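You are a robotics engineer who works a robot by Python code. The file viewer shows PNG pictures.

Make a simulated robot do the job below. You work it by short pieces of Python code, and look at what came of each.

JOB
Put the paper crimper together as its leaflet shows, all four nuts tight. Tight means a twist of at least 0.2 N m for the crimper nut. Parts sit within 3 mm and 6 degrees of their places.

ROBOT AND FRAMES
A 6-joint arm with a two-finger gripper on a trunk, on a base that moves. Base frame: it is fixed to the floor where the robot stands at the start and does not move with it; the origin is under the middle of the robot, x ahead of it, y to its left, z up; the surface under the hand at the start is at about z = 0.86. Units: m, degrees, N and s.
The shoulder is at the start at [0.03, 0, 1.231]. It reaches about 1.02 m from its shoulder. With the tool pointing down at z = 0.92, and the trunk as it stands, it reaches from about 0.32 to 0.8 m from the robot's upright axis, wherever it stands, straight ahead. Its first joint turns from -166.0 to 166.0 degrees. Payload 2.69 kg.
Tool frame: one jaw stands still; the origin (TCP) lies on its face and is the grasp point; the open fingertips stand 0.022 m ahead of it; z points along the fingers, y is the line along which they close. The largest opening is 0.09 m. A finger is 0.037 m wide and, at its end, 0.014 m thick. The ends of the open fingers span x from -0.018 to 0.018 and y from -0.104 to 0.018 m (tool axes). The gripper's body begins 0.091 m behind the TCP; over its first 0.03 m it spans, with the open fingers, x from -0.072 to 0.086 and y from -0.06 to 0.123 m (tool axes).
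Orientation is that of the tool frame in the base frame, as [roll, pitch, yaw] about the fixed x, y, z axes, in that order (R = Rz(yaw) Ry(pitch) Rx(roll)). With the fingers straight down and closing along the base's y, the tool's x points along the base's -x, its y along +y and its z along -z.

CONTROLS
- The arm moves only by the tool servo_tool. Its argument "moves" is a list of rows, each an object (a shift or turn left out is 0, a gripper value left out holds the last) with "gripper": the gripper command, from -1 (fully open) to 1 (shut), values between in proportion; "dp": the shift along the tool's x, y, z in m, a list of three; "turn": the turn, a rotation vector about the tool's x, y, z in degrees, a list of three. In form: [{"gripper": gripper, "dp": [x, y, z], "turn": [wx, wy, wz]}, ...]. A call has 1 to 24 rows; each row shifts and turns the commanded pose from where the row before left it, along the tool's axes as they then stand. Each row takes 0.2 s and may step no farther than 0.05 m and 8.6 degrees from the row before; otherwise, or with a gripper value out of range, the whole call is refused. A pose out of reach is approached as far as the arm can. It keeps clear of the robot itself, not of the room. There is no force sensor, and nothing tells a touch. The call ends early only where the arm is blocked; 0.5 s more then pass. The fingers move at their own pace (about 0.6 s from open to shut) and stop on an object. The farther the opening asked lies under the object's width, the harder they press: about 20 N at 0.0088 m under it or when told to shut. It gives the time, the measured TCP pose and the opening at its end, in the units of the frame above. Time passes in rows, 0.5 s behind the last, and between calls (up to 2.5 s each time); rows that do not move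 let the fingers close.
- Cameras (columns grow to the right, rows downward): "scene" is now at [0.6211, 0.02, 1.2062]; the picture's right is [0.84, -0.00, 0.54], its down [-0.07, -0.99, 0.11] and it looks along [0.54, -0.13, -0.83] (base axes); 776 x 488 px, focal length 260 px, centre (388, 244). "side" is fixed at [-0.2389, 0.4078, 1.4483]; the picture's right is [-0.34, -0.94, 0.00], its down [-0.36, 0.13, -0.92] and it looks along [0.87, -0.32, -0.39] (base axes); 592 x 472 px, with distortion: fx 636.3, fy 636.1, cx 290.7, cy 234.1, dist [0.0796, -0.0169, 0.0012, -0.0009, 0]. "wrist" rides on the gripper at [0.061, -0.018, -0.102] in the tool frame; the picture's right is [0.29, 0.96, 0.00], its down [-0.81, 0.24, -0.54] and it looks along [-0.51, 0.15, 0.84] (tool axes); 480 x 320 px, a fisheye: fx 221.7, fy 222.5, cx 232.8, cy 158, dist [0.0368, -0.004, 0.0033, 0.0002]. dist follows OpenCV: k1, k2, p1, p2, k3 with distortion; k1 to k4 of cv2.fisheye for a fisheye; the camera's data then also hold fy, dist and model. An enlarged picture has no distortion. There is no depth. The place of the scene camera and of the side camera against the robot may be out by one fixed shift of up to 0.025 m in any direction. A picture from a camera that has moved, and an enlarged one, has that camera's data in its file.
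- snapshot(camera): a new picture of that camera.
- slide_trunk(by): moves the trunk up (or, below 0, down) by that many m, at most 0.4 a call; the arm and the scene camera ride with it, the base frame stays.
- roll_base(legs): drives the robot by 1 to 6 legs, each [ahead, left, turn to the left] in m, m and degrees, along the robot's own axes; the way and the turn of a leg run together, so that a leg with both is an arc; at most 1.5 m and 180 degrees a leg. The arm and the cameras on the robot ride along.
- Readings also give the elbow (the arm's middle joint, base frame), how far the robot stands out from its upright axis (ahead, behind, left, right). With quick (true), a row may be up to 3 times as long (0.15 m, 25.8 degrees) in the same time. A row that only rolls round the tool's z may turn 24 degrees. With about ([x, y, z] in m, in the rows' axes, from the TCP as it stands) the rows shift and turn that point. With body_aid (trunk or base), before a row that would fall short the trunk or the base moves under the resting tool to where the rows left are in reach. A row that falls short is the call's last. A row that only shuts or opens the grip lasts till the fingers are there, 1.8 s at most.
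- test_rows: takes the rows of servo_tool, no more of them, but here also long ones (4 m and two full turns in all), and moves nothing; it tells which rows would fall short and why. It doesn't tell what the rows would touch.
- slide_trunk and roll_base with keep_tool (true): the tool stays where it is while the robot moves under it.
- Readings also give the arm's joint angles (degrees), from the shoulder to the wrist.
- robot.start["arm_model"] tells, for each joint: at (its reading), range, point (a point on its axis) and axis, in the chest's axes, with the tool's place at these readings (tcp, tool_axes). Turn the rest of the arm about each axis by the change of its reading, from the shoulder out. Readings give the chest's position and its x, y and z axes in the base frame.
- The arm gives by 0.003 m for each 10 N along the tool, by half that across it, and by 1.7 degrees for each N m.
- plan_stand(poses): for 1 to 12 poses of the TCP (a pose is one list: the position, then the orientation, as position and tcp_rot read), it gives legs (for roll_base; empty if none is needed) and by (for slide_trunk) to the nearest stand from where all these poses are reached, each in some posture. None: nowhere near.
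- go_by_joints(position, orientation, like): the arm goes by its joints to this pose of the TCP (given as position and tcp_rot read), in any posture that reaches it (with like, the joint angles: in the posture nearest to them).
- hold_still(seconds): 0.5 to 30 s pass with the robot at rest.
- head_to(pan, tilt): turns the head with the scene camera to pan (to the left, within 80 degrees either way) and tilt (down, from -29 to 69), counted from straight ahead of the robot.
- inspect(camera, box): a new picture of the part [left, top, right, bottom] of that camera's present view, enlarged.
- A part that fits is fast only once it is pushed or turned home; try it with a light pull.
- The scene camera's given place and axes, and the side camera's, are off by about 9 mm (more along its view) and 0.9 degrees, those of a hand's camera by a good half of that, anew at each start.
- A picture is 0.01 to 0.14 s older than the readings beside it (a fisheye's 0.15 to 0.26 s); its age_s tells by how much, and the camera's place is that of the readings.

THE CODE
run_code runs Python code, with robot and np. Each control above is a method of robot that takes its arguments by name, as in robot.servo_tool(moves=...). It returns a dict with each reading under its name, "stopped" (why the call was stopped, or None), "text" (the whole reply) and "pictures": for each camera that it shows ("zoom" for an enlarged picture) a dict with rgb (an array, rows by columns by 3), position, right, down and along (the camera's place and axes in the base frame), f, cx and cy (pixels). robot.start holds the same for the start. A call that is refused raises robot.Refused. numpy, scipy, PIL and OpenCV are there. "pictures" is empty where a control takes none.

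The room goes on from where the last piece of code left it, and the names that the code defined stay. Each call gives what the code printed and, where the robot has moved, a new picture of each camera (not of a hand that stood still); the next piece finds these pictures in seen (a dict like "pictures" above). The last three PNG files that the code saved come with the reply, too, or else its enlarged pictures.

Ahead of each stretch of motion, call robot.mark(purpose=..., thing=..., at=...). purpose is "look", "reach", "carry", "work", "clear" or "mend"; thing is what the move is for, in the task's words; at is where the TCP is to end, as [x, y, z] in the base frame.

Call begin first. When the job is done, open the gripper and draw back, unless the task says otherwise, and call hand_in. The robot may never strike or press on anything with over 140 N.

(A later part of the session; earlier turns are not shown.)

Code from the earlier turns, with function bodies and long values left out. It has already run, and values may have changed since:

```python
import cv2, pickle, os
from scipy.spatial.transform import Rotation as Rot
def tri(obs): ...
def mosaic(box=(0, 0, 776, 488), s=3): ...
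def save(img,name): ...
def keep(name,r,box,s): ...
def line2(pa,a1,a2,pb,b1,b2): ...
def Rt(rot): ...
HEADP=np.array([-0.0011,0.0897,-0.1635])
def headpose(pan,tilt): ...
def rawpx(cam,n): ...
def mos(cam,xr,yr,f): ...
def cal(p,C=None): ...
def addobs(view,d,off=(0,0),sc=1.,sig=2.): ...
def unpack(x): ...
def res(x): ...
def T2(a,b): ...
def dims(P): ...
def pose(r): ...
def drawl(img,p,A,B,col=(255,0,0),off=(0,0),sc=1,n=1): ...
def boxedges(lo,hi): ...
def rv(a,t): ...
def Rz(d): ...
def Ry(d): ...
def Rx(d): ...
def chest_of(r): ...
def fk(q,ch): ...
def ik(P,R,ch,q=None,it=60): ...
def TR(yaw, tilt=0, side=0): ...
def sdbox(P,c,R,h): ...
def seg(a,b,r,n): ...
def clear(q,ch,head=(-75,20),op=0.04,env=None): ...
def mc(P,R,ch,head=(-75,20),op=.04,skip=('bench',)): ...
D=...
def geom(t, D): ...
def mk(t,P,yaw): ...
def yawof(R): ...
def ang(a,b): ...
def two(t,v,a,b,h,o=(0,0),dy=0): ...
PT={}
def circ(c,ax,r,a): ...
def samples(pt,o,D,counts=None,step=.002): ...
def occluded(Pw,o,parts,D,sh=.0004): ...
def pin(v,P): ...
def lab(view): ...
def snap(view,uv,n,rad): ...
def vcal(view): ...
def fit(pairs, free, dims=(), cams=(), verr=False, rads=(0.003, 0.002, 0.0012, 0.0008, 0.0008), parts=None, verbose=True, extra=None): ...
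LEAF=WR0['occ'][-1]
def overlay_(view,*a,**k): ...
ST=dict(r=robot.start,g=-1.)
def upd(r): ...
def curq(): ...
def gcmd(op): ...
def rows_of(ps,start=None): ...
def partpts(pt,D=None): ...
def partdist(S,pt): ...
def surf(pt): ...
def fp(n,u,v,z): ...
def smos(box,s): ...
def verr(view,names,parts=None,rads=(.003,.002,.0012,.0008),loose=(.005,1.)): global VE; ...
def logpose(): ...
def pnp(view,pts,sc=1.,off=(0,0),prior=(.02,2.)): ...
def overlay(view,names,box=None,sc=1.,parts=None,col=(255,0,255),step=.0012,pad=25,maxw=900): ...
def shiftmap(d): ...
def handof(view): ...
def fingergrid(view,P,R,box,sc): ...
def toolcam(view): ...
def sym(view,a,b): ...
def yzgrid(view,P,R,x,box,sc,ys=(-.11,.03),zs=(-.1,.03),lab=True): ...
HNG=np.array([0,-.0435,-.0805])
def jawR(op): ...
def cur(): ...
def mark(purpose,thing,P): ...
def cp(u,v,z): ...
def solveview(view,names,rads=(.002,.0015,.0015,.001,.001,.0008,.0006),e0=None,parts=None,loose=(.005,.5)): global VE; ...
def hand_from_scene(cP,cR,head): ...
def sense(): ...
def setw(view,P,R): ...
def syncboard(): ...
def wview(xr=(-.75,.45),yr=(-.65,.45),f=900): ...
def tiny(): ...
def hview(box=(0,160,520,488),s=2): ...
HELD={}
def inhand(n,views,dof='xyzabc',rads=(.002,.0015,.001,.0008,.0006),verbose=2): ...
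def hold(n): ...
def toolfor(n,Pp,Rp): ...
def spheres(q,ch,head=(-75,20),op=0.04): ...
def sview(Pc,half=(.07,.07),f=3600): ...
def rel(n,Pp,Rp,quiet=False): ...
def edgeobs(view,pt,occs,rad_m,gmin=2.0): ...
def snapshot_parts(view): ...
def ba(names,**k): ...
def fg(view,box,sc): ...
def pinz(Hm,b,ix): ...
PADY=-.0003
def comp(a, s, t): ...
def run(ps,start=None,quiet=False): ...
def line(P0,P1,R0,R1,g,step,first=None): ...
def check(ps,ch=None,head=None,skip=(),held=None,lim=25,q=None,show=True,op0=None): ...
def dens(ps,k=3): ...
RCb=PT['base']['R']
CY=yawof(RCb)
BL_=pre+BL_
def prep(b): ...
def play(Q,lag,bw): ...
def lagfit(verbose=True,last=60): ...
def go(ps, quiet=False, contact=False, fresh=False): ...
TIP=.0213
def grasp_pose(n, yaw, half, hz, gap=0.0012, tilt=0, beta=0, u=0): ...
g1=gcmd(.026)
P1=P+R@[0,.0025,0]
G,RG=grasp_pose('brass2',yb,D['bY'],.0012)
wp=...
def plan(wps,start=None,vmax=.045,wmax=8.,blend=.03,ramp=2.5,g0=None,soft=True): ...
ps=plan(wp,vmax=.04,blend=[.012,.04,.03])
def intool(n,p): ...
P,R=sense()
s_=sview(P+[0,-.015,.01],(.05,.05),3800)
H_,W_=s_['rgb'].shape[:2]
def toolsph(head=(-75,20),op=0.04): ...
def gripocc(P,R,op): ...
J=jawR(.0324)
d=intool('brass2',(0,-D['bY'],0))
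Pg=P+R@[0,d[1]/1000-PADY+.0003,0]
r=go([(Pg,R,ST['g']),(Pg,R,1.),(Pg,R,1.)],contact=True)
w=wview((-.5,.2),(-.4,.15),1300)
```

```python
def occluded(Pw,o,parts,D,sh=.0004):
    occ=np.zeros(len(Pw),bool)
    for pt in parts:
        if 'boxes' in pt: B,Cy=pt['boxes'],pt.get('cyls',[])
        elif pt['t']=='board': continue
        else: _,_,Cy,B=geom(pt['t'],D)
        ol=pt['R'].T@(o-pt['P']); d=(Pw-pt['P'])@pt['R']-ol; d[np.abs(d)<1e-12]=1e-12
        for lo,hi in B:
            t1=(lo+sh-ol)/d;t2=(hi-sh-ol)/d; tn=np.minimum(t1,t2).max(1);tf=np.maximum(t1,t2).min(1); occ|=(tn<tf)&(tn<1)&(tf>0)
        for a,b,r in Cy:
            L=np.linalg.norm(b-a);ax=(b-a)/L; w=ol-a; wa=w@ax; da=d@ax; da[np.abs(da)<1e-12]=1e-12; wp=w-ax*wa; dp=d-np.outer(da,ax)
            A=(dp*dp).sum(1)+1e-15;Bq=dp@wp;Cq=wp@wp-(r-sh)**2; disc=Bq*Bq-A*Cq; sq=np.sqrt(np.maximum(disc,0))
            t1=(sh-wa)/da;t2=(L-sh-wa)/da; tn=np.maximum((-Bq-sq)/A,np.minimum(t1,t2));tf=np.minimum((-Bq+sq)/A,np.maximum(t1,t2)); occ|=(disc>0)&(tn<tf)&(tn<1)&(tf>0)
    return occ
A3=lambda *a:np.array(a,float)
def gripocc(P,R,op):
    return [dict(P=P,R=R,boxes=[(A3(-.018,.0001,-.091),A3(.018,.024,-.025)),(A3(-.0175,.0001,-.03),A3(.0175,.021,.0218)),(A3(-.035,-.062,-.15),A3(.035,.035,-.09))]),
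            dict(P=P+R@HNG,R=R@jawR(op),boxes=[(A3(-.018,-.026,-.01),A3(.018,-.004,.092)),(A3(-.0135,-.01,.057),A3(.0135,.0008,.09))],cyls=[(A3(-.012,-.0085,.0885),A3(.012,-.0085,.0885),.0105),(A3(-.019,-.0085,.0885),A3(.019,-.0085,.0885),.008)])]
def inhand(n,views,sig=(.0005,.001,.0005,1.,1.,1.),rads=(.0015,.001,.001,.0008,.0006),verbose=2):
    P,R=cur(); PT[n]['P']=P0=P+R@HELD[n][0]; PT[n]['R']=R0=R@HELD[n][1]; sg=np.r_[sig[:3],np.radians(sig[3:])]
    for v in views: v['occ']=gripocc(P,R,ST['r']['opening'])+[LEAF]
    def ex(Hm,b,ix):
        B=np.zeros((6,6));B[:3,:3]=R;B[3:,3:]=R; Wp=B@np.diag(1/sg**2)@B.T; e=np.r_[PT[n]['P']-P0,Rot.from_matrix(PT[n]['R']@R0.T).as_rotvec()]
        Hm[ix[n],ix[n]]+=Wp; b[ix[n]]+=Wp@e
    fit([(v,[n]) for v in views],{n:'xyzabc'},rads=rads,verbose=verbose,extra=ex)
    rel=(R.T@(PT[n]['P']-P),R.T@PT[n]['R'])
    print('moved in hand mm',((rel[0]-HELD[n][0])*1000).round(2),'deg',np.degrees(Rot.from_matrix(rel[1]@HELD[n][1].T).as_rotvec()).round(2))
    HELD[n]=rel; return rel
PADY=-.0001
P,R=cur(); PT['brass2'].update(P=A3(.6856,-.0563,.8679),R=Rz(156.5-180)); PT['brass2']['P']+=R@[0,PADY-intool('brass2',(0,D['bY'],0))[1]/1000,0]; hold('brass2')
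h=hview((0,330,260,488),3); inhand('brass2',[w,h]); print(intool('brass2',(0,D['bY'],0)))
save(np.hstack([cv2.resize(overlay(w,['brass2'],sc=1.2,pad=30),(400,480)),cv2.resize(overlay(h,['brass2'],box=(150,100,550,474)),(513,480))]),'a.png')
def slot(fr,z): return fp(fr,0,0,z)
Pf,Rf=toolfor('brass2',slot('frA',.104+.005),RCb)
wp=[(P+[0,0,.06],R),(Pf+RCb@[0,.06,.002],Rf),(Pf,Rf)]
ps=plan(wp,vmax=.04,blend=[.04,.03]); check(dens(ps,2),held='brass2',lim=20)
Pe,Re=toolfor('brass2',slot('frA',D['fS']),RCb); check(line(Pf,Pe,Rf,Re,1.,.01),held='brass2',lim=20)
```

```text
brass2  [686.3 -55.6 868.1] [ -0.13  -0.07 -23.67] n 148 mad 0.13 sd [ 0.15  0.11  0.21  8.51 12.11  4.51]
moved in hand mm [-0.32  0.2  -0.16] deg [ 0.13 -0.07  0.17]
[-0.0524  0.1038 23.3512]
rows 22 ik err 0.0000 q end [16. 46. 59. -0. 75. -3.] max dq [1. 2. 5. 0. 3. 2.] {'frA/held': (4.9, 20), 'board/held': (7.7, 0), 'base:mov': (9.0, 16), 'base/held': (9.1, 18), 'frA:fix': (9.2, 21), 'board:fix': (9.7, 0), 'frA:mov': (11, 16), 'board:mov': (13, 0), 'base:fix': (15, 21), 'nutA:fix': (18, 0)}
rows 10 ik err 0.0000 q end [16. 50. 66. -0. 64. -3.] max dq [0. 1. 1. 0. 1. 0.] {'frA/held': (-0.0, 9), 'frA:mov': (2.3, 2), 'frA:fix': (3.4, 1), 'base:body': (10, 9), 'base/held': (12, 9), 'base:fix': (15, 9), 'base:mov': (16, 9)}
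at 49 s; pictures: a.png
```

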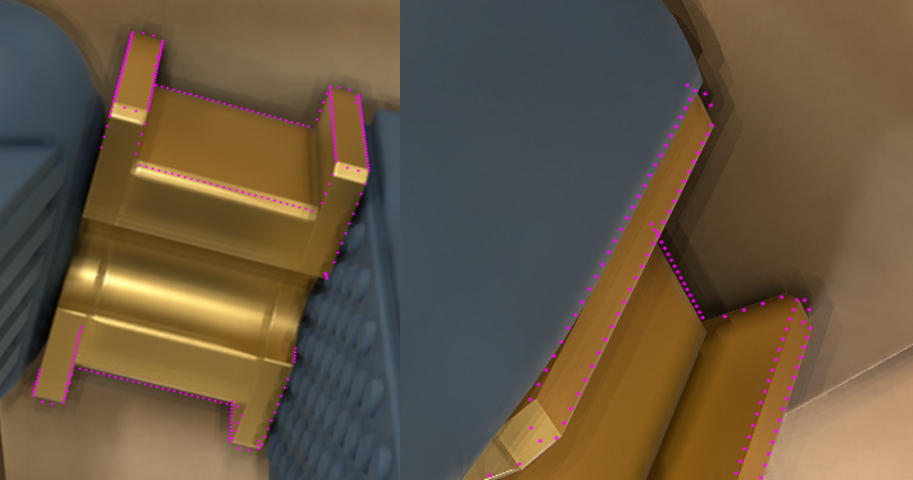

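```python
mark('carry','first brass bearing',Pe); r=go(ps)
def measure_slot(n,fr,show=True,xr=(-.6,.25),yr=(-.55,.2)):
    sense(); w=wview(xr,yr,1100); h=hview((0,250,388,488),2); inhand(n,[w,h],sig=(.0005,.0004,.0005,1,1,1),verbose=0)
    fit([(v,[fr]) for v in(w,h)],{fr:'xyzc'},rads=(.002,.0015,.001,.0008,.0006),verbose=2); rel(fr,cp(0,.08 if fr=='frA' else -.08,0),RCb)
    d,a=rel(n,PT[fr]['P'],PT[fr]['R'])
    if show: save(np.hstack([cv2.resize(overlay(w,[n,fr],box=(0,0,*w['rgb'].shape[1::-1])),None,fx=476/w['rgb'].shape[0],fy=476/w['rgb'].shape[0],interpolation=cv2.INTER_AREA),overlay(h,[n,fr],box=(0,0,600,476))]),'a.png')
    else: tiny()
    return w,h
```

```text
t 52.7 pos [ 0.8457 -0.1869  1.0078] err uvz [ 0.1 -0.7  0.8] deg [0.19 0.17 0.04] open 0.0232 q [16, 45, 0, 61, 0, 75, -3] chest z 1.0521
at 53 s; pictures: scene, wrist, side
```

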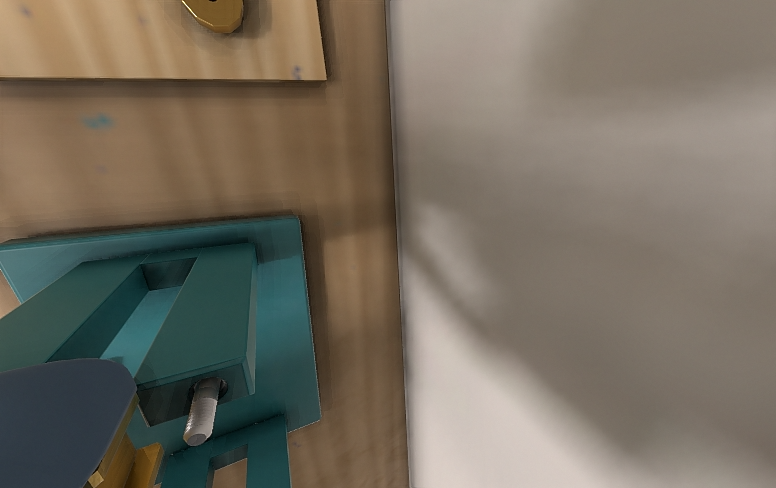

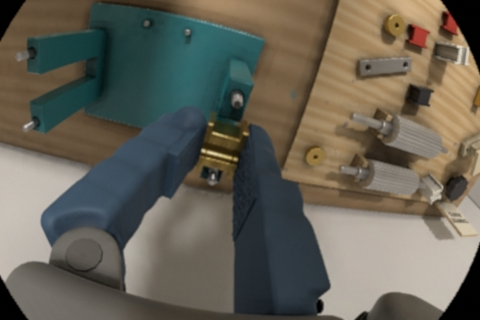

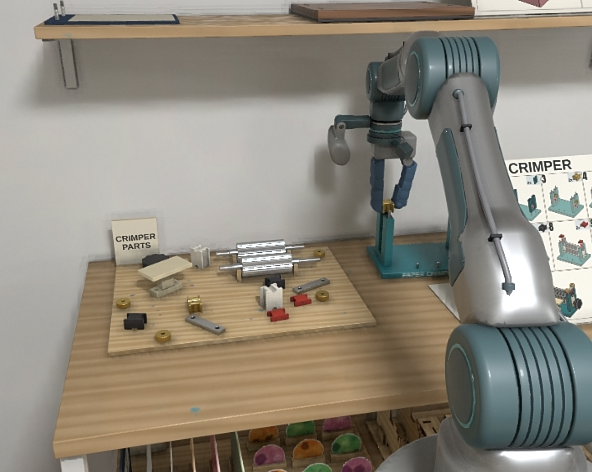

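```python
w,h=measure_slot('brass2','frA')
```

```text
moved in hand mm [-0.03  0.02 -0.02] deg [-0.04 -0.09 -0.05]
frA     [ 843.4 -197.5  874.9] [  0.     0.   -13.61] n 322 mad 0.13 sd [0.08 0.06 0.18 2.4 ]
frA off target (u,v,z) mm [0.28 0.02 1.09] deg [ 0.    0.   -0.59]
brass2 off target (u,v,z) mm [ -0.22  -0.65 109.56] deg [0.19 0.13 0.68]
at 53 s; pictures: a.png
```

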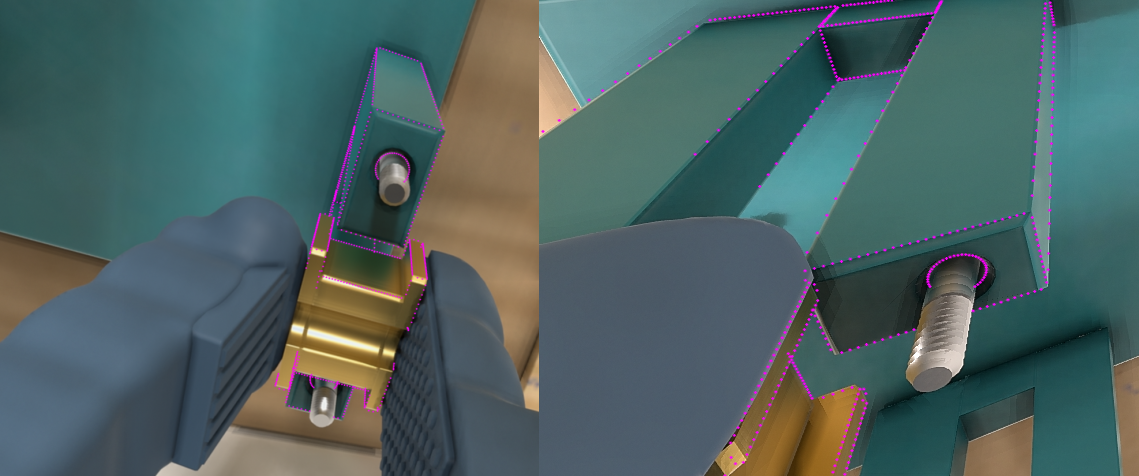

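```python
def align(n,Pp,Rp,tol=.35,tries=3,g=1.):
    for i in range(tries):
        Pf,Rf=toolfor(n,Pp,Rp); r=go([(Pf,Rf,g)],quiet=True); d,a=rel(n,Pp,Rp)
        if np.abs(d[:2]).max()<tol: return True
    return False
def slip(n):
    w=wview((-.4,.15),(-.35,.15),1000); h=hview((0,330,258,488),3); old=HELD[n]; inhand(n,[w,h],sig=(.001,.0005,.002,2,2,2),rads=(.002,.0015,.001,.0008),verbose=0); return np.linalg.norm(HELD[n][0]-old[0])*1000
def enter(n,Pp,Rp,step=.004,g=1.):
    P,R=cur(); Pf,Rf=toolfor(n,Pp,Rp); r=go(line(P,Pf,R,Rf,g,step),contact=True); return r
Rs=PT['frA']['R']
if align('brass2',slot('frA',.104+.002),Rs):
    enter('brass2',slot('frA',.104-.006),Rs); slip('brass2'); rel('brass2',slot('frA',0),Rs)
tiny()
```

```text
brass2 off target (u,v,z) mm [-0.2   2.76 -0.46] deg [-0.08 -0.27 -0.16]
brass2 off target (u,v,z) mm [ 0.22 -1.91 -0.05] deg [ 0.16 -0.24 -0.05]
brass2 off target (u,v,z) mm [-0.5   1.77  0.24] deg [-0.29  0.37 -0.06]
at 55 s; pictures: scene, wrist, side, a.png
```

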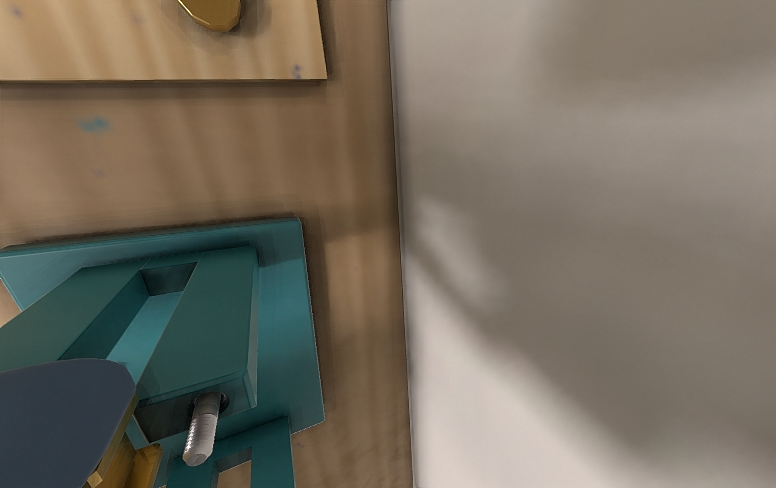

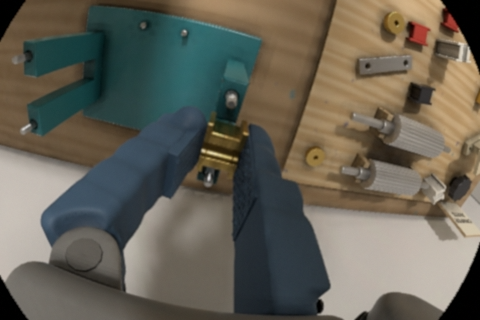

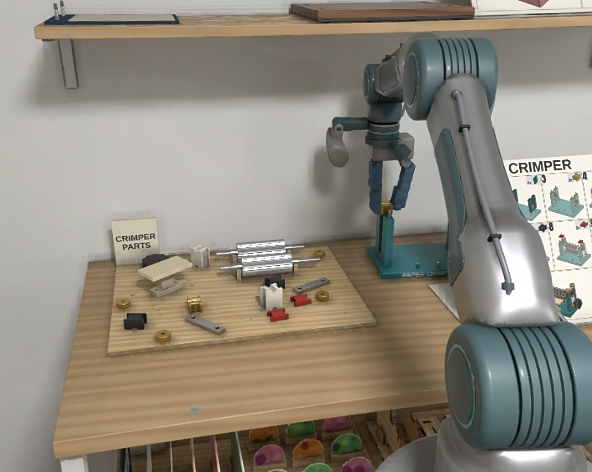

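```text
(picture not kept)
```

```python
for b in BL_:
    e=b['P']-b['cs'][-1][0]; print((b['P']*1000).round(0),'e',(e*1000).round(1),np.degrees(Rot.from_matrix(b['R']@b['cs'][-1][1].T).as_rotvec()).round(2),'move',((b['cs'][-1][0]-b['cs'][0][0])*1000).round(1),'last',((b['cs'][-1][0]-b['cs'][-2][0])*1000).round(1),'c' if b.get('contact') else '')
Pb=cur()[0]; print('creep',(sense()[0]-Pb)*1000)
```

```text
[ 641.  -48. 1026.] e [-1.3 -1.2  0.5] [-0.12  0.08 -0.14] move [  92.9   30.8 -128.1] last [  92.9   30.8 -128.1] 
[660.  -7. 912.] e [-1.  -1.6 -0.4] [-0.07 -0.08 -0.19] move [  19.4   41.1 -113.2] last [  19.4   41.1 -113.2] 
[661.  -7. 913.] e [-0.8 -1.4  0.3] [ 0.03 -0.03 -0.16] move [ 0.8 -0.5  0. ] last [ 0.8 -0.5  0. ] 
[ 818. -181. 1049.] e [-0.9  0.1 -0.3] [-0.1   0.16 -0.06] move [ 156.6 -175.9  137.2] last [ 156.6 -175.9  137.2] 
[ 819. -184. 1042.] e [-1.3  0.  -0.1] [ 0.11 -0.11  0.03] move [ 1.9 -2.  -7.5] last [ 0.  0. -4.] 
[ 820. -183. 1028.] e [-1.5  0.6 -0.2] [-0.03 -0.03  0.11] move [  0.4   0.1 -14.2] last [ 0.1  0.  -4.7] c
[ 820. -184.  920.] e [-1.1  0.1  1.2] [ 0.07 -0.08 -0.21] move [   0.1   -0.5 -109.4] last [ 0.  -0.  -4.6] c
[ 821. -182.  918.] e [-0.7  0.2 -0.1] [ 0.09 -0.   -0.27] move [ 0.5  1.9 -0. ] last [ 0.5  1.9 -0. ] c
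[758. 141. 908.] e [-0.7 -1.5 -0.2] [-0.02 -0.31  0.01] move [-63.3 324.4 -10. ] last [  6.6   5.5 -12.8] 
[758. 140. 908.] e [-0.8 -1.4  0.1] [ 0.03 -0.28  0.02] move [ 0.5 -0.5  0. ] last [0. 0. 0.] 
[ 785. -338. 1043.] e [-1.1  1.7  0.8] [-0.02 -0.07 -0.11] move [  27.4 -481.7  133.7] last [ -3.1 -13.4  -0.1] 
[ 786. -340. 1037.] e [-1.5  1.3  0.7] [0.02 0.11 0.02] move [ 0.8 -1.7 -5.7] last [-0.  0. -3.] 
[ 786. -340. 1023.] e [-1.8  0.6  0.5] [ 0.04 -0.05 -0.27] move [  0.5   1.1 -13.8] last [ 0.2  0.4 -4.6] c
[ 786. -339.  915.] e [-1.6  0.5  1.4] [ 0.06 -0.2  -0.29] move [  -0.3    0.9 -108.4] last [-0.   0.  -4.5] c
[ 787. -337.  916.] e [-1.4  0.   0.6] [ 0.19 -0.05 -0.13] move [0.8 2.3 1.4] last [0.8 2.3 1.4] c
[692. -43. 891.] e [-0.3  0.7  0.3] [-0.19  0.01 -0.07] move [-96.  293.6 -25.2] last [-0.  -0.1 -3.3] 
[691. -45. 891.] e [-0.6  0.9  0.1] [-0.18  0.16 -0.08] move [-0.6 -2.2  1.1] last [0. 0. 0.] c
[ 846. -187. 1008.] e [-0.9 -0.5  1.2] [ 0.13  0.11 -0.01] move [ 155.1 -140.5  115.3] last [-0.7 -2.9 -0.1] 
[ 847. -184. 1004.] e [-1.1  0.4  0.7] [ 0.   -0.12 -0.16] move [ 1.1  2.5 -3.6] last [ 1.1  2.5 -3.6] 
[ 846. -188. 1004.] e [-0.9  0.2  0.7] [ 0.08 -0.4  -0.22] move [-0.9 -4.6  0.5] last [-0.9 -4.6  0.5] 
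[ 846. -184. 1004.] e [-1.3  0.3  0.8] [-0.1   0.03 -0.27] move [0.8 3.8 0. ] last [0.8 3.8 0. ] 
creep [0. 0. 0.]
at 55 s; pictures: none, as the robot has not moved
```

```python
def eest(p):
    E=[];W=[]
    for i,b in enumerate(BL_):
        if b.get('load') or b.get('stopped'): continue
        E.append(np.r_[b['P']-b['cs'][-1][0],Rot.from_matrix(b['R']@b['cs'][-1][1].T).as_rotvec()]); d=np.linalg.norm(b['P']-p); age=len(BL_)-1-i
        W.append((np.exp(-(d/.08)**2)+.02*np.exp(-(d/.3)**2)+(1.5*np.exp(-(d/.03)**2) if age==0 else 0))*(.3 if b.get('contact') else 1)*(.97**age))
    return np.average(E,0,W)
def go(ps,quiet=False,contact=False,load=False):
    out=[]
    for p,r,g in ps: e=eest(p); out.append((p-e[:3],Rot.from_rotvec(-e[3:]).as_matrix()@r,g))
    r=run(out,start=ST['cmd'],quiet=True); P,R=cur(); BL_[-1].update(contact=contact,load=load); ST['aim']=ps[-1][:2]
    if not quiet: print('t',r['t'],'pos',P,'err uvz',(RCb.T@(P-ps[-1][0])*1000).round(1),'deg',np.degrees(Rot.from_matrix(R@ps[-1][1].T).as_rotvec()).round(2),'open',r['opening'],'q',np.round(r['joint angles']).astype(int).tolist(),'chest z',r['chest position'][2])
    return r
print(eest(cur()[0])*1000)
if align('brass2',slot('frA',.104+.0015),Rs,tol=.45,tries=1):
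    enter('brass2',slot('frA',.104-.006),Rs); slip('brass2'); rel('brass2',slot('frA',0),Rs)
tiny()
```

```text
[-1.1126  0.1696  0.6823 -0.0923 -0.8691 -2.8655]
brass2 off target (u,v,z) mm [ 0.21 -0.47 -0.04] deg [ 0.31 -0.13 -0.04]
at 55 s; pictures: scene, wrist, side, a.png
```

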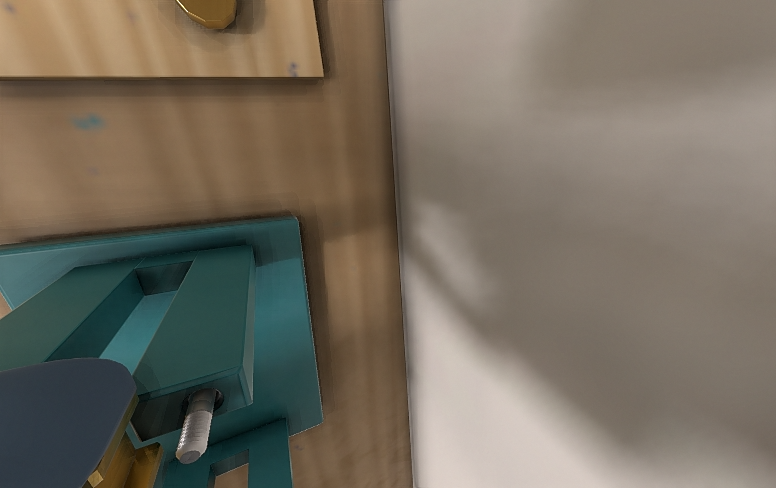

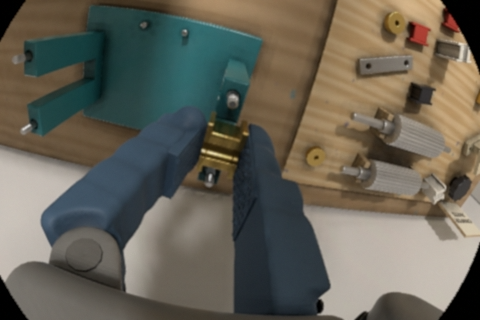

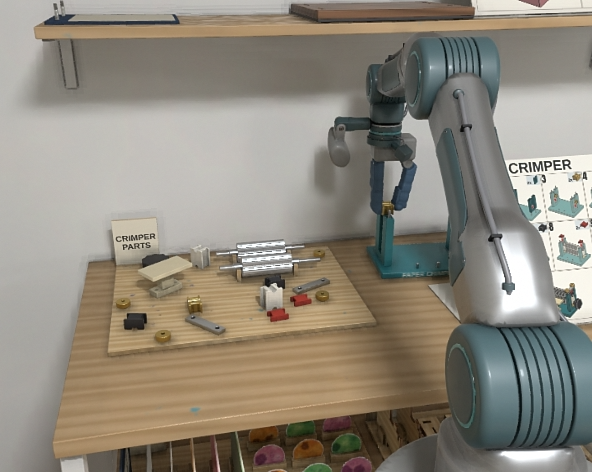

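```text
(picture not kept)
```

```python
def insert(n,fr,ztop,zseat,Rs,depth=.006,vmax=.016):
    enter(n,slot(fr,ztop-depth),Rs); s=slip(n); d,a=rel(n,slot(fr,ztop-depth),Rs)
    if s>.8 or d[2]>1.3: print('NOT IN'); return False
    if zseat<ztop-depth-.001:
        Pf,Rf=toolfor(n,slot(fr,zseat),Rs); r=go(plan([(Pf,Rf)],vmax=vmax,ramp=2,soft=False),contact=True); slip(n); rel(n,slot(fr,zseat),Rs)
    return True
insert('brass2','frA',.104,D['fS']+.0003,Rs); tiny()
```

```text
t 56.0 pos [ 0.8461 -0.1859  0.9966] err uvz [-0.2  0.4  0.4] deg [-0.18  0.03 -0.05] open 0.0232 q [16, 45, 0, 62, 0, 73, -2] chest z 1.0521
moved in hand mm [-0.24  0.13  0.74] deg [-0.09 -0.02 -0.06]
brass2 off target (u,v,z) mm [ 0.08  0.44 -0.33] deg [-0.09 -0.04  0.01]
t 57.8 pos [ 0.8465 -0.1859  0.9137] err uvz [ 0.4  0.6 -0.1] deg [-0.09  0.01  0.01] open 0.0232 q [16, 49, 0, 67, 0, 64, -2] chest z 1.0521
moved in hand mm [-0.06 -0.02  0.2 ] deg [-0.11  0.06 -0.17]
brass2 off target (u,v,z) mm [ 0.49  0.5  -0.26] deg [0.02 0.05 0.18]
at 58 s; pictures: scene, wrist, side, a.png
```

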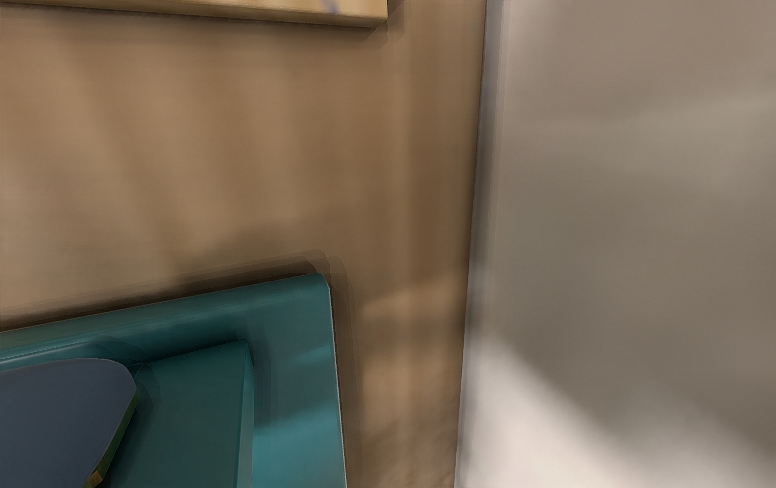

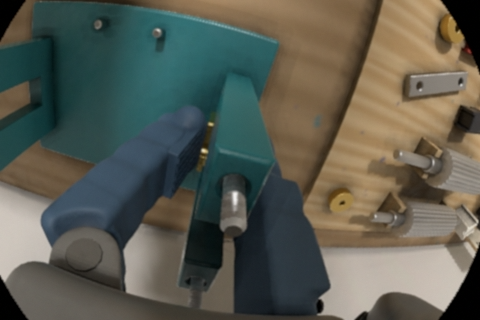

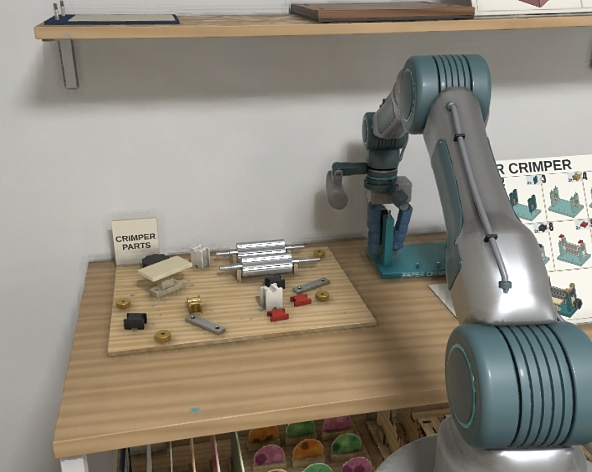

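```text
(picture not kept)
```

```python
def canon(n,yaw):
    # turn the symmetric part's frame by half turns so that its x lies near 'yaw'
    y=yawof(PT[n]['R']); k=round((yaw-y)/180); PT[n]['R']=Rz(180*k)@PT[n]['R']; return y+180*k
def safe(ps,allow=(),lim=15,minc=1.5,**k):
    check(dens(ps,2),lim=lim,**k); bad={a:b for a,b in ST['worst'].items() if b[0]<minc and not any(a.startswith(x) for x in allow)}
    if bad or ST['ikerr']>1e-3: print('UNSAFE',bad); return False
    return True
def letgo(n,thing,op,Pseat=None,Rseat=None,back=.002):
    P,R=cur(); g1=gcmd(op); P1=P+R@[0,back,0]; mark('clear',thing,P1); HELD.pop(n,None)
    r=go([(P,R,g1),(P1,R,g1)],quiet=True,contact=True); print('opened',r['opening'])
    if Pseat is not None: PT[n]['P']=np.array(Pseat); PT[n]['R']=Rseat.copy()
def grip(n,half,face_z=.01,rows=2):
    P,R=cur(); d=intool(n,(0,half,face_z)); print('face in tool',d.round(2))
    Pg=P+R@[0,d[1]/1000-PADY+.0003,0]
    r=go([(Pg,R,ST['g'])]+[(Pg,R,1.)]*rows,contact=True); P,R=cur()
    PT[n]['P']=PT[n]['P']+R@[0,PADY-intool(n,(0,half,face_z))[1]/1000,0]; hold(n); return r
letgo('brass2','first brass bearing',.031,slot('frA',D['fS']),Rs)
P,R=cur(); yb=canon('brass1',0); G,RG=grasp_pose('brass1',yb,D['bY'],.001)
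wp=[(P+[0,0,.098],R,.031),(P+RCb@[0,.07,.102],R,.032),(G+[0,-.02,.075],RG,.034),(G+[0,0,.025]+RG@[0,.001,0],RG,.033),(G,RG,.032)]
ps=plan(wp,vmax=.045,blend=[.008,.04,.03,.012])
if safe(ps,allow=('brass2','board:fix','brass1:fix')):
    mark('reach','second brass bearing',G); r=go(ps); print(intool('brass1',(0,D['bY'],0)))
```

```text
opened 0.0307
rows 32 ik err 0.0000 q end [-22.  44.  82.  -0.  54.  26.] max dq [2. 1. 3. 0. 3. 2.] {'brass1:fix': (1.0, 31), 'board:fix': (1.2, 31), 'brass2:fix': (2.3, 0), 'board:mov': (3.6, 31), 'brass2:mov': (4.4, 0), 'brass1:mov': (5.4, 29), 'frA:fix': (6.0, 3), 'frA:mov': (6.3, 4), 'base:mov': (10, 6), 'strap1:fix': (13, 31)}
t 63.4 pos [0.7756 0.2381 0.8904] err uvz [-0.8  2.2  0.3] deg [-0.05  0.07 -0.05] open 0.0317 q [-22, 44, 0, 82, 0, 54, 26] chest z 1.0522
[-0.4581 -3.579  22.575 ]
at 63 s; pictures: scene, wrist, side
```

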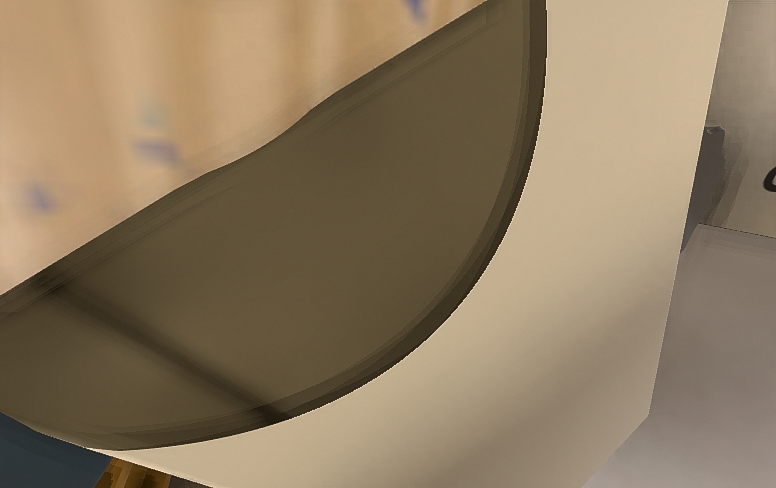

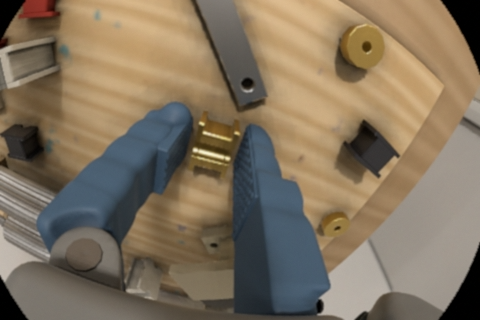

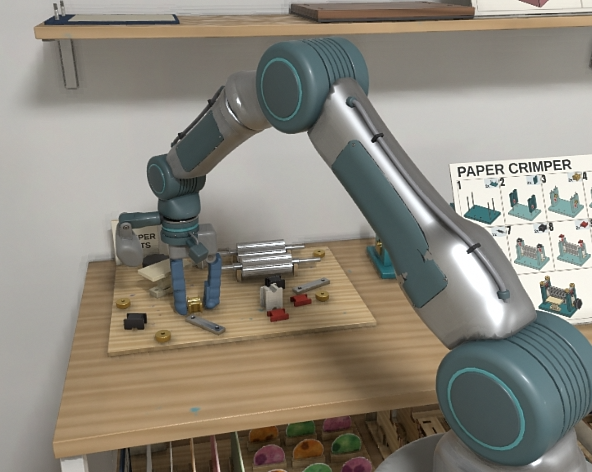

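```python
for i in(0,1,2,3,6,8,9,10,13): BL_[i]['load']=True
r=grip('brass1',D['bY'])
w=wview((-.5,.2),(-.4,.15),1300); inhand('brass1',[w],sig=(.0003,.0005,.0003,1,1,1)); print(intool('brass1',(0,D['bY'],0)))
P,R=cur(); Pf,Rf=toolfor('brass1',slot('frB',.104+.005),RCb); Ph,_=toolfor('brass1',slot('frA',.104+.008),RCb)
wp=[(P+[0,0,.075],R),(Ph+RCb@[0,.10,0],Rf),(Ph,Rf),(Pf+RCb@[0,.03,.003],Rf),(Pf,Rf)]
ps=plan(wp,vmax=.042,blend=[.04,.04,.02,.02]); ok=safe(ps,allow=('board',),held='brass1',lim=20)
Pe,Re=toolfor('brass1',slot('frB',D['fS']),RCb); check(line(Pf,Pe,Rf,Re,1.,.01),held='brass1',lim=25); tiny()
```

```text
face in tool [-0.45 -3.59 12.57]
t 64.2 pos [0.7757 0.234  0.8909] err uvz [ 0.5 -0.9  0.4] deg [-0.07  0.06  0.  ] open 0.0227 q [-22, 44, 0, 82, 0, 54, 26] chest z 1.0522
brass1  [774.7 222.5 867.7] [ 0.04 -0.61 -4.17] n 111 mad 0.07 sd [ 0.18  0.14  0.26  9.08 12.97  5.34]
moved in hand mm [0.24 0.25 0.12] deg [-0.04 -0.61  0.07]
[ 0.0898  0.1728 23.1219]
rows 38 ik err 0.0000 q end [ 29.  51.  49.  -0.  80. -16.] max dq [2. 1. 3. 0. 2. 2.] {'frB/held': (4.9, 37), 'frA/held': (7.7, 26), 'board/held': (8.0, 0), 'base:fix': (8.2, 26), 'base:mov': (8.5, 33), 'frB:fix': (8.9, 37), 'base/held': (9.0, 34), 'frA:fix': (9.3, 26), 'board:fix': (10, 0), 'strap1/held': (10, 0), 'frB:mov': (11, 34), 'board:mov': (13, 0), 'strap1:fix': (13, 0), 'frA:mov': (13, 24)}
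rows 10 ik err 0.0000 q end [ 29.  55.  57.  -0.  69. -16.] max dq [0. 1. 1. 0. 1. 0.] {'frB/held': (-0.0, 9), 'frB:mov': (1.8, 2), 'frB:fix': (3.4, 9), 'base:body': (8.3, 9), 'base/held': (12, 9), 'base:fix': (14, 6), 'base:mov': (15, 9), 'frB:body': (21, 9)}
at 64 s; pictures: scene, wrist, side, a.png
```

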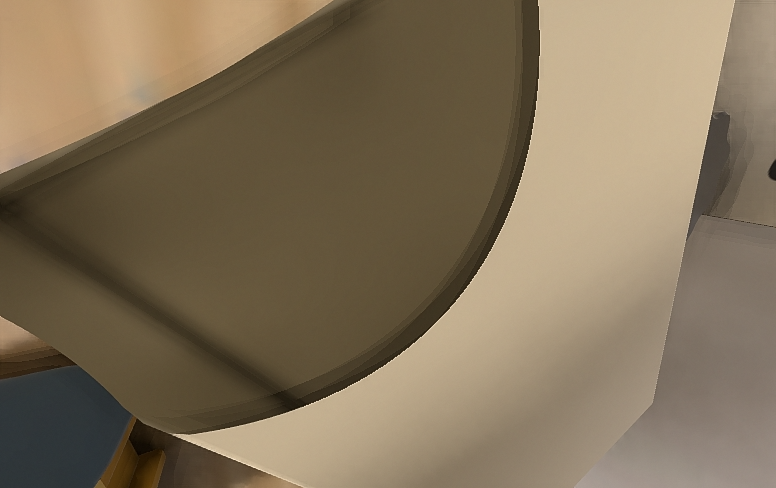

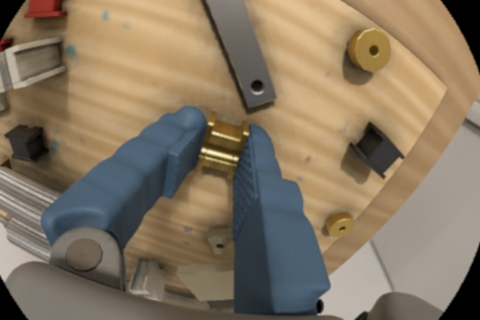

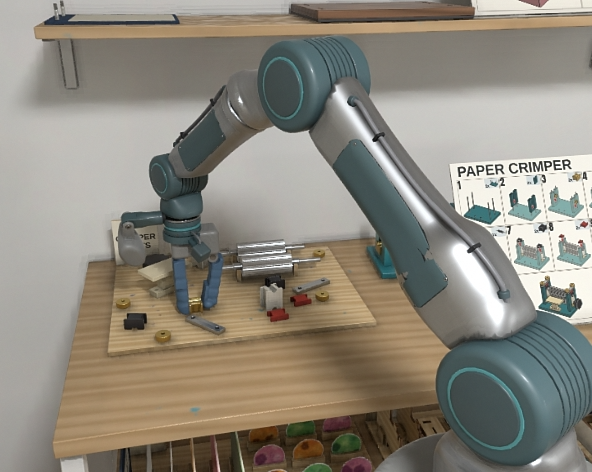

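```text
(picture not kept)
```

```python
Ph,_=toolfor('brass1',slot('frA',.128),RCb)
wp=[(P+[0,0,.075],R),(Ph+RCb@[0,.09,0],Rf),(Ph+RCb@[0,-.05,0],Rf),(Pf+RCb@[0,.02,.005],Rf),(Pf,Rf)]
ps=plan(wp,vmax=.042,blend=[.04,.04,.02,.01])
if safe(ps,allow=('board',),held='brass1',lim=22):
    mark('carry','second brass bearing',Pe); r=go(ps)
```

```text
rows 38 ik err 0.0000 q end [ 29.  51.  49.  -0.  80. -16.] max dq [2. 1. 3. 0. 2. 2.] {'frB/held': (4.9, 37), 'board/held': (8.1, 0), 'frB:fix': (8.9, 37), 'base/held': (9.0, 34), 'base:mov': (9.4, 33), 'board:fix': (10, 0), 'strap1/held': (10, 0), 'board:mov': (13, 0), 'strap1:fix': (13, 0), 'frB:mov': (13, 35), 'shelf:arm': (15, 22), 'base:fix': (15, 37)}
t 69.5 pos [ 0.8115 -0.3421  1.0061] err uvz [1.3 0.2 0.1] deg [-0.02 -0.23 -0.21] open 0.0227 q [28, 50, 0, 50, 0, 79, -15] chest z 1.0517
at 70 s; pictures: scene, wrist, side
```

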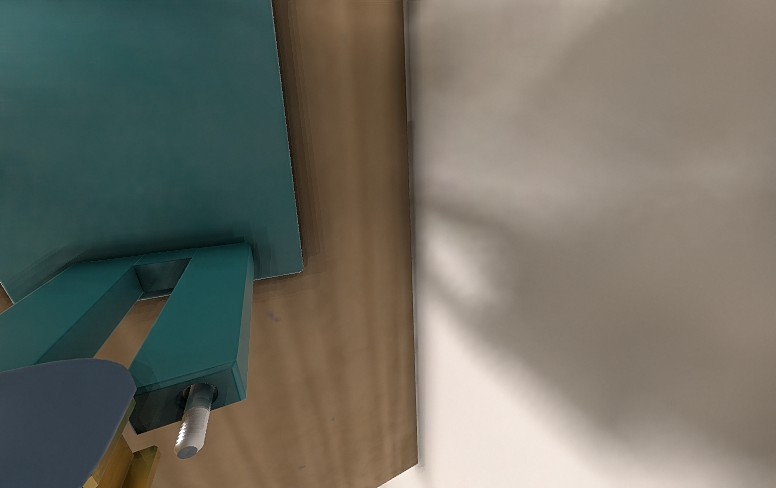

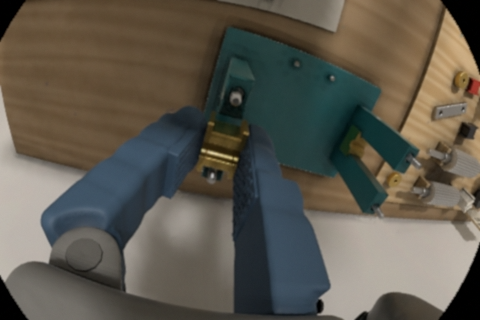

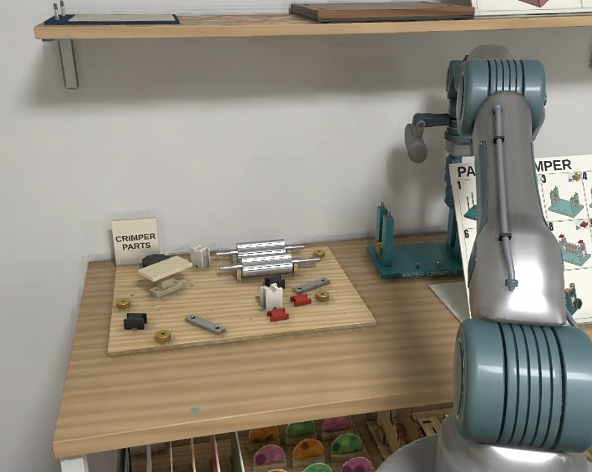

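```python
w,h=measure_slot('brass1','frB')
```

```text
moved in hand mm [ 0.16 -0.   -0.14] deg [-0.09 -0.19  0.06]
frB     [ 806.8 -352.2  874.7] [  0.     0.   -13.09] n 304 mad 0.18 sd [0.09 0.06 0.17 2.73]
frB off target (u,v,z) mm [-0.53  1.03  0.84] deg [ 0.    0.   -0.07]
brass1 off target (u,v,z) mm [  1.82  -0.54 108.4 ] deg [ 0.13 -0.43 -0.2 ]
at 70 s; pictures: a.png
```

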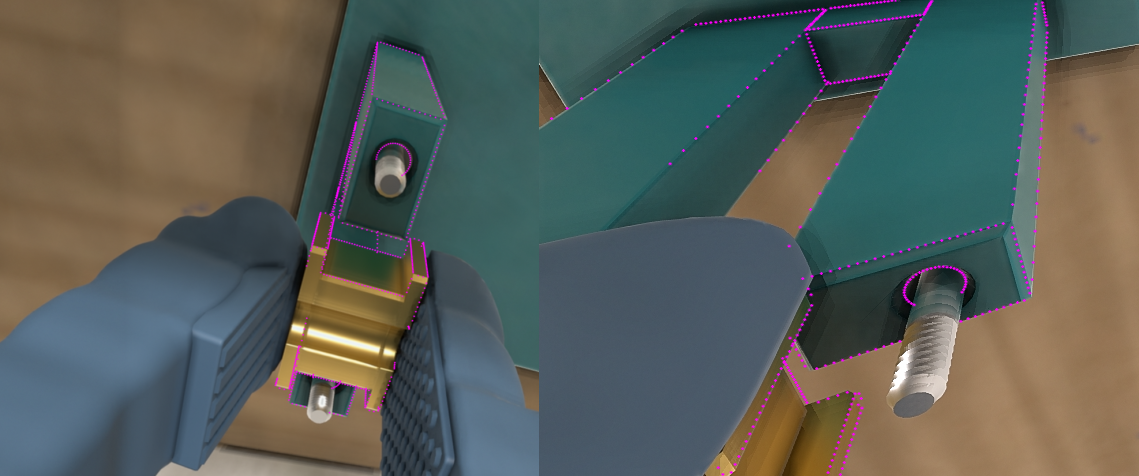

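```python
PT['base']['P'][2]=.8747; D['pH']=.1206
Rs=PT['frB']['R']
if align('brass1',slot('frB',.104+.0015),Rs,tol=.55,tries=2): insert('brass1','frB',.104,D['fS']+.0005,Rs)
tiny()
```

```text
brass1 off target (u,v,z) mm [-0.28 -0.06 -0.33] deg [0.21 0.15 0.28]
t 71.1 pos [ 0.8103 -0.3414  0.9958] err uvz [ 0.3 -0.2  0.2] deg [-0.2   0.26 -0.17] open 0.0227 q [28, 51, 0, 51, -1, 79, -15] chest z 1.0517
moved in hand mm [-0.09  0.03  0.34] deg [ 0.05  0.08 -0.01]
brass1 off target (u,v,z) mm [ 0.28 -0.28 -0.1 ] deg [-0.3   0.29 -0.16]
t 72.8 pos [ 0.8094 -0.3408  0.913 ] err uvz [-0.6  0.2  0.1] deg [-0.28 -0.11 -0.13] open 0.0227 q [28, 54, 0, 59, -1, 68, -15] chest z 1.0517
moved in hand mm [0.   0.01 0.04] deg [-0.16  0.27  0.04]
brass1 off target (u,v,z) mm [-0.55  0.16  0.06] deg [-0.08  0.1  -0.18]
at 73 s; pictures: scene, wrist, side, a.png
```

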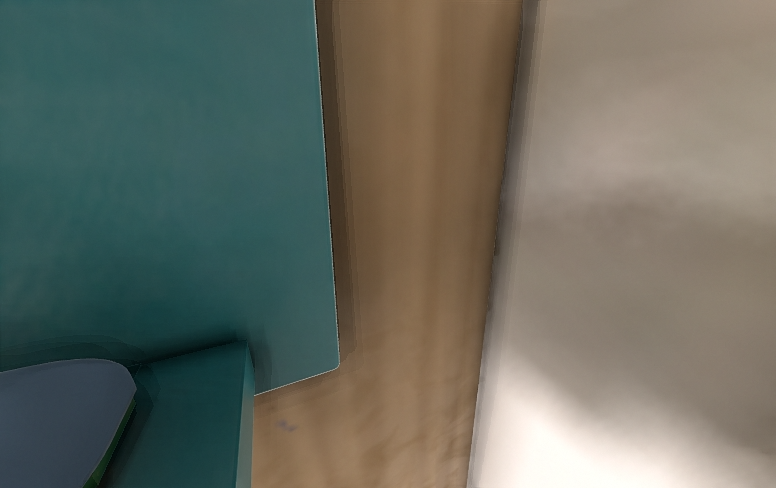

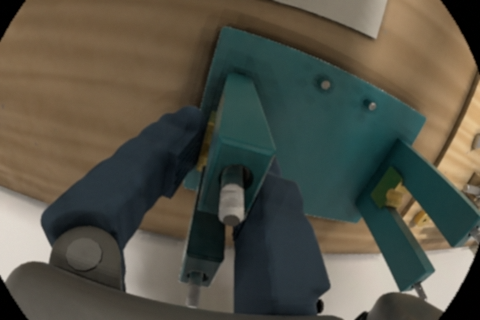

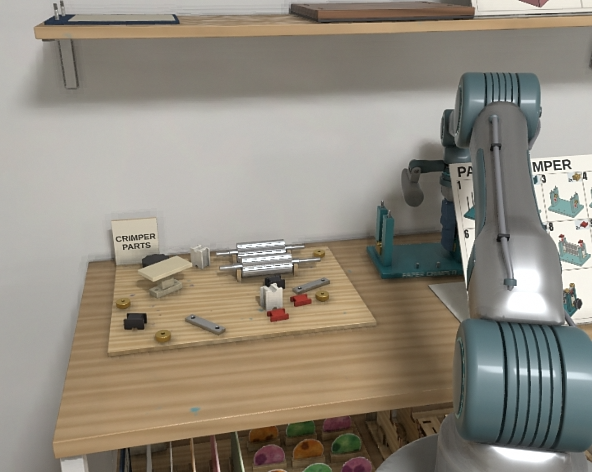

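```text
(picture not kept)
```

```python
def roll_grasp(n,yaw,beta,z0=.001,gap=.0015,v=0):
    R=TR(yaw)@Rx(-beta); return fp(n,0,v,0)-R@[0,PADY-gap-D['rR'],z0],R
print(TR(-98)@Rx(-8)@[0,0,1])
for beta in(8,12,-8):
  for v in(0,-.012):
    G,RG=roll_grasp('rollA',yawof(PT['rollA']['R'])-90,beta,v=v)
    print('beta',beta,'v',v); check([(G,RG,gcmd(.05))],lim=25)
    Gc,_=roll_grasp('rollA',yawof(PT['rollA']['R'])-90,beta,gap=0,v=v); rel_=(RG.T@(PT['rollA']['P']-Gc),RG.T@PT['rollA']['R'])
    Rp=RCb@rel_[1].T; check([(cp(0,vv,z)-Rp@rel_[0],Rp,gcmd(.047)) for vv,z in[(.1,.148),(0,.148),(0,.11),(0,.07),(0,.034)]],lim=25)
```

```text
[ 0.1378 -0.0194 -0.9903]
beta 8 v 0
rows 1 ik err 0.0000 q end [ -5.  48.  73.  -2.  51. 105.] max dq  {'black1:mov': (-8.8, 0), 'rollA:fix': (1.4, 0), 'board:mov': (4.0, 0), 'rollA:mov': (5.5, 0), 'rollB:fix': (7.0, 0), 'board:fix': (9.1, 0)}
rows 5 ik err 0.0000 q end [23. 49. 68.  2. 55. 79.] max dq [8. 2. 4. 1. 5. 9.] {'base:cam': (5.2, 4), 'base:mov': (9.2, 0), 'base:fix': (12, 0), 'shelf:arm': (17, 0), 'frA:cam': (17, 4), 'frA:mov': (22, 0)}
beta 8 v -0.012
rows 1 ik err 0.0000 q end [ -4.  48.  73.  -2.  51. 103.] max dq  {'black1:mov': (-9.4, 0), 'rollA:fix': (1.4, 0), 'board:mov': (4.0, 0), 'rollA:mov': (5.5, 0), 'rollB:fix': (7.0, 0), 'board:fix': (9.1, 0)}
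rows 5 ik err 0.0000 q end [24. 50. 67.  2. 55. 78.] max dq [8. 2. 4. 1. 5. 9.] {'base:mov': (6.6, 0), 'base:cam': (11, 4), 'base:fix': (12, 0), 'shelf:arm': (17, 0), 'frA:cam': (20, 4), 'frA:mov': (22, 0)}
beta 12 v 0
rows 1 ik err 0.0000 q end [ -5.  46.  77.  -4.  45. 106.] max dq  {'black1:mov': (-8.1, 0), 'rollA:fix': (1.4, 0), 'board:mov': (1.5, 0), 'rollA:mov': (5.5, 0), 'rollB:fix': (6.5, 0), 'board:fix': (11, 0)}
rows 5 ik err 0.0000 q end [24. 47. 73.  3. 48. 78.] max dq [9. 2. 3. 2. 5. 9.] {'base:cam': (2.0, 4), 'base:mov': (7.1, 0), 'base:fix': (14, 0), 'frA:cam': (16, 4), 'frA:mov': (20, 0), 'shelf:arm': (21, 0)}
beta 12 v -0.012
rows 1 ik err 0.0000 q end [ -4.  46.  78.  -4.  45. 105.] max dq  {'black1:mov': (-9.0, 0), 'rollA:fix': (1.4, 0), 'board:mov': (1.5, 0), 'rollA:mov': (5.5, 0), 'rollB:fix': (6.5, 0), 'board:fix': (11, 0)}
rows 5 ik err 0.0000 q end [25. 47. 72.  3. 49. 77.] max dq [9. 2. 4. 2. 5. 9.] {'base:mov': (4.2, 0), 'base:cam': (7.8, 4), 'base:fix': (14, 0), 'frA:mov': (19, 0), 'frA:cam': (19, 4), 'shelf:arm': (21, 0)}
beta -8 v 0
rows 1 ik err 0.0000 q end [ -4.  60.  50.   2.  77. 101.] max dq  {'black1:mov': (-1.9, 0), 'board:fix': (1.2, 0), 'rollA:fix': (1.4, 0), 'rollA:mov': (5.5, 0), 'wall:pod': (5.9, 0), 'rollB:fix': (7.2, 0), 'board:mov': (14, 0)}
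rows 5 ik err 0.0000 q end [22. 63. 42. -1. 83. 81.] max dq [8. 4. 9. 1. 7. 8.] {'wall:pod': (-9.6, 0), 'base:fix': (6.8, 0), 'base:cam': (6.9, 4), 'base:mov': (18, 0), 'frA:cam': (18, 4), 'frA:fix': (20, 0)}
beta -8 v -0.012
rows 1 ik err 0.0000 q end [ -3.  59.  51.   1.  77. 101.] max dq  {'black1:mov': (-3.7, 0), 'board:fix': (1.2, 0), 'rollA:fix': (1.4, 0), 'rollA:mov': (5.5, 0), 'wall:pod': (5.9, 0), 'rollB:fix': (7.2, 0), 'board:mov': (14, 0)}
rows 5 ik err 0.0000 q end [23. 63. 41. -1. 83. 80.] max dq [ 8.  5. 11.  1.  8.  8.] {'wall:pod': (-8.5, 0), 'base:fix': (4.2, 0), 'base:cam': (12, 4), 'base:mov': (17, 4), 'frA:fix': (19, 0), 'frA:cam': (20, 4)}
at 73 s; pictures: none, as the robot has not moved
```

```python
yr=yawof(PT['rollA']['R'])
def brief(ps,lim=10,**k):
    check(ps,show=False,**k); return {str(a):b[0] for a,b in sorted(ST['worst'].items(),key=lambda x:x[1]) if b[0]<lim},'ik %.3f'%ST['ikerr']
for beta in(0,-10,-15,-20,-25):
  for z0 in(.0,.003):
    G,RG=roll_grasp('rollA',yr+90,beta,z0=z0,gap=.0012); print('yaw+82',beta,z0,*brief([(G+RG@[0,0,-d],RG,gcmd(.0455)) for d in(.05,.03,.02,.01,0)]))
for beta,z0,v in[(0,.004,0),(-6,.004,0),(0,.003,.02),(4,.002,.026)]:
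    G,RG=roll_grasp('rollA',yr-90,beta,z0=z0,v=v,gap=.0012); print('yaw-98',beta,z0,v,*brief([(G,RG,gcmd(.0455))]))
for beta in(0,6,12):
    R_=TR(CY+90)@Rx(-beta); print('place +77',beta,*brief([(cp(0,vv,z)-R_@[0,-.0203,.002],R_,gcmd(.047)) for vv,z in[(.1,.148),(0,.148),(0,.11),(0,.07),(0,.034)]],lim=25))
```

```text
yaw+82 0 0.0 {'rollB:mov': 0.3, 'rollA:fix': 1.0, 'rollA:mov': 1.8, 'black1:fix': 2.1, 'board:fix': 4.3, 'board:mov': 7.3} ik 0.000
yaw+82 0 0.003 {'rollB:mov': 0.0, 'rollA:fix': 1.0, 'rollA:mov': 2.0, 'black1:fix': 2.1, 'board:fix': 7.3} ik 0.000
yaw+82 -10 0.0 {'board:fix': -0.8, 'rollB:mov': 0.1, 'rollA:fix': 1.0, 'rollA:mov': 1.8, 'black1:fix': 2.7} ik 0.000
yaw+82 -10 0.003 {'rollA:fix': 1.0, 'rollB:mov': 1.1, 'rollA:mov': 2.0, 'board:fix': 2.2, 'black1:fix': 2.5} ik 0.000
yaw+82 -15 0.0 {'board:fix': -3.3, 'rollA:fix': 1.0, 'rollB:mov': 1.2, 'rollA:mov': 1.8, 'black1:fix': 2.2} ik 0.000
yaw+82 -15 0.003 {'board:fix': -0.4, 'rollA:fix': 1.0, 'rollA:mov': 2.0, 'black1:fix': 2.5, 'rollB:mov': 2.7} ik 0.000
yaw+82 -20 0.0 {'board:fix': -5.6, 'rollA:fix': 1.0, 'black1:fix': 1.6, 'rollA:mov': 1.8, 'rollB:mov': 3.0, 'white1:pod': 6.0} ik 0.000
yaw+82 -20 0.003 {'board:fix': -2.8, 'rollA:fix': 1.0, 'black1:fix': 1.6, 'rollA:mov': 2.0, 'rollB:mov': 4.9, 'white1:pod': 8.8} ik 0.000
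yaw+82 -25 0.0 {'board:fix': -7.8, 'white1:pod': -5.2, 'black1:fix': 0.6, 'rollA:fix': 1.0, 'rollA:mov': 1.8, 'rollB:mov': 5.3} ik 0.000
yaw+82 -25 0.003 {'board:fix': -5.1, 'white1:pod': -2.5, 'black1:fix': 0.6, 'rollA:fix': 1.0, 'rollA:mov': 2.0, 'rollB:mov': 7.6} ik 0.000
yaw-98 0 0.004 0 {'black1:mov': -1.6, 'rollA:fix': 1.0, 'rollA:mov': 1.9, 'rollB:fix': 8.0, 'board:fix': 8.3} ik 0.000
yaw-98 -6 0.004 0 {'rollA:fix': 1.0, 'rollA:mov': 1.9, 'black1:mov': 2.2, 'board:fix': 5.3, 'rollB:fix': 7.7} ik 0.000
yaw-98 0 0.003 0.02 {'black1:mov': 0.2, 'rollA:fix': 1.0, 'rollA:mov': 2.0, 'board:fix': 7.3, 'rollB:fix': 8.0} ik 0.000
yaw-98 4 0.002 0.026 {'rollA:fix': 1.0, 'black1:mov': 1.1, 'rollA:mov': 1.9, 'board:mov': 7.1, 'rollB:fix': 8.0, 'board:fix': 8.1} ik 0.000
place +77 0 {'base:fix': 10, 'leaflet:pod': 10, 'base:mov': 15, 'base:cam': 15, 'shelf:arm': 17, 'frB:cam': 21, 'frA:fix': 24} ik 0.000
place +77 6 {'base:cam': 8.0, 'base:mov': 11, 'base:fix': 12, 'shelf:arm': 17, 'frB:cam': 19, 'leaflet:pod': 23, 'frA:mov': 24} ik 0.000
place +77 12 {'base:cam': 2.9, 'base:mov': 8.0, 'base:fix': 15, 'frB:cam': 17, 'frA:mov': 21, 'shelf:arm': 23} ik 0.000
at 73 s; pictures: none, as the robot has not moved
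```

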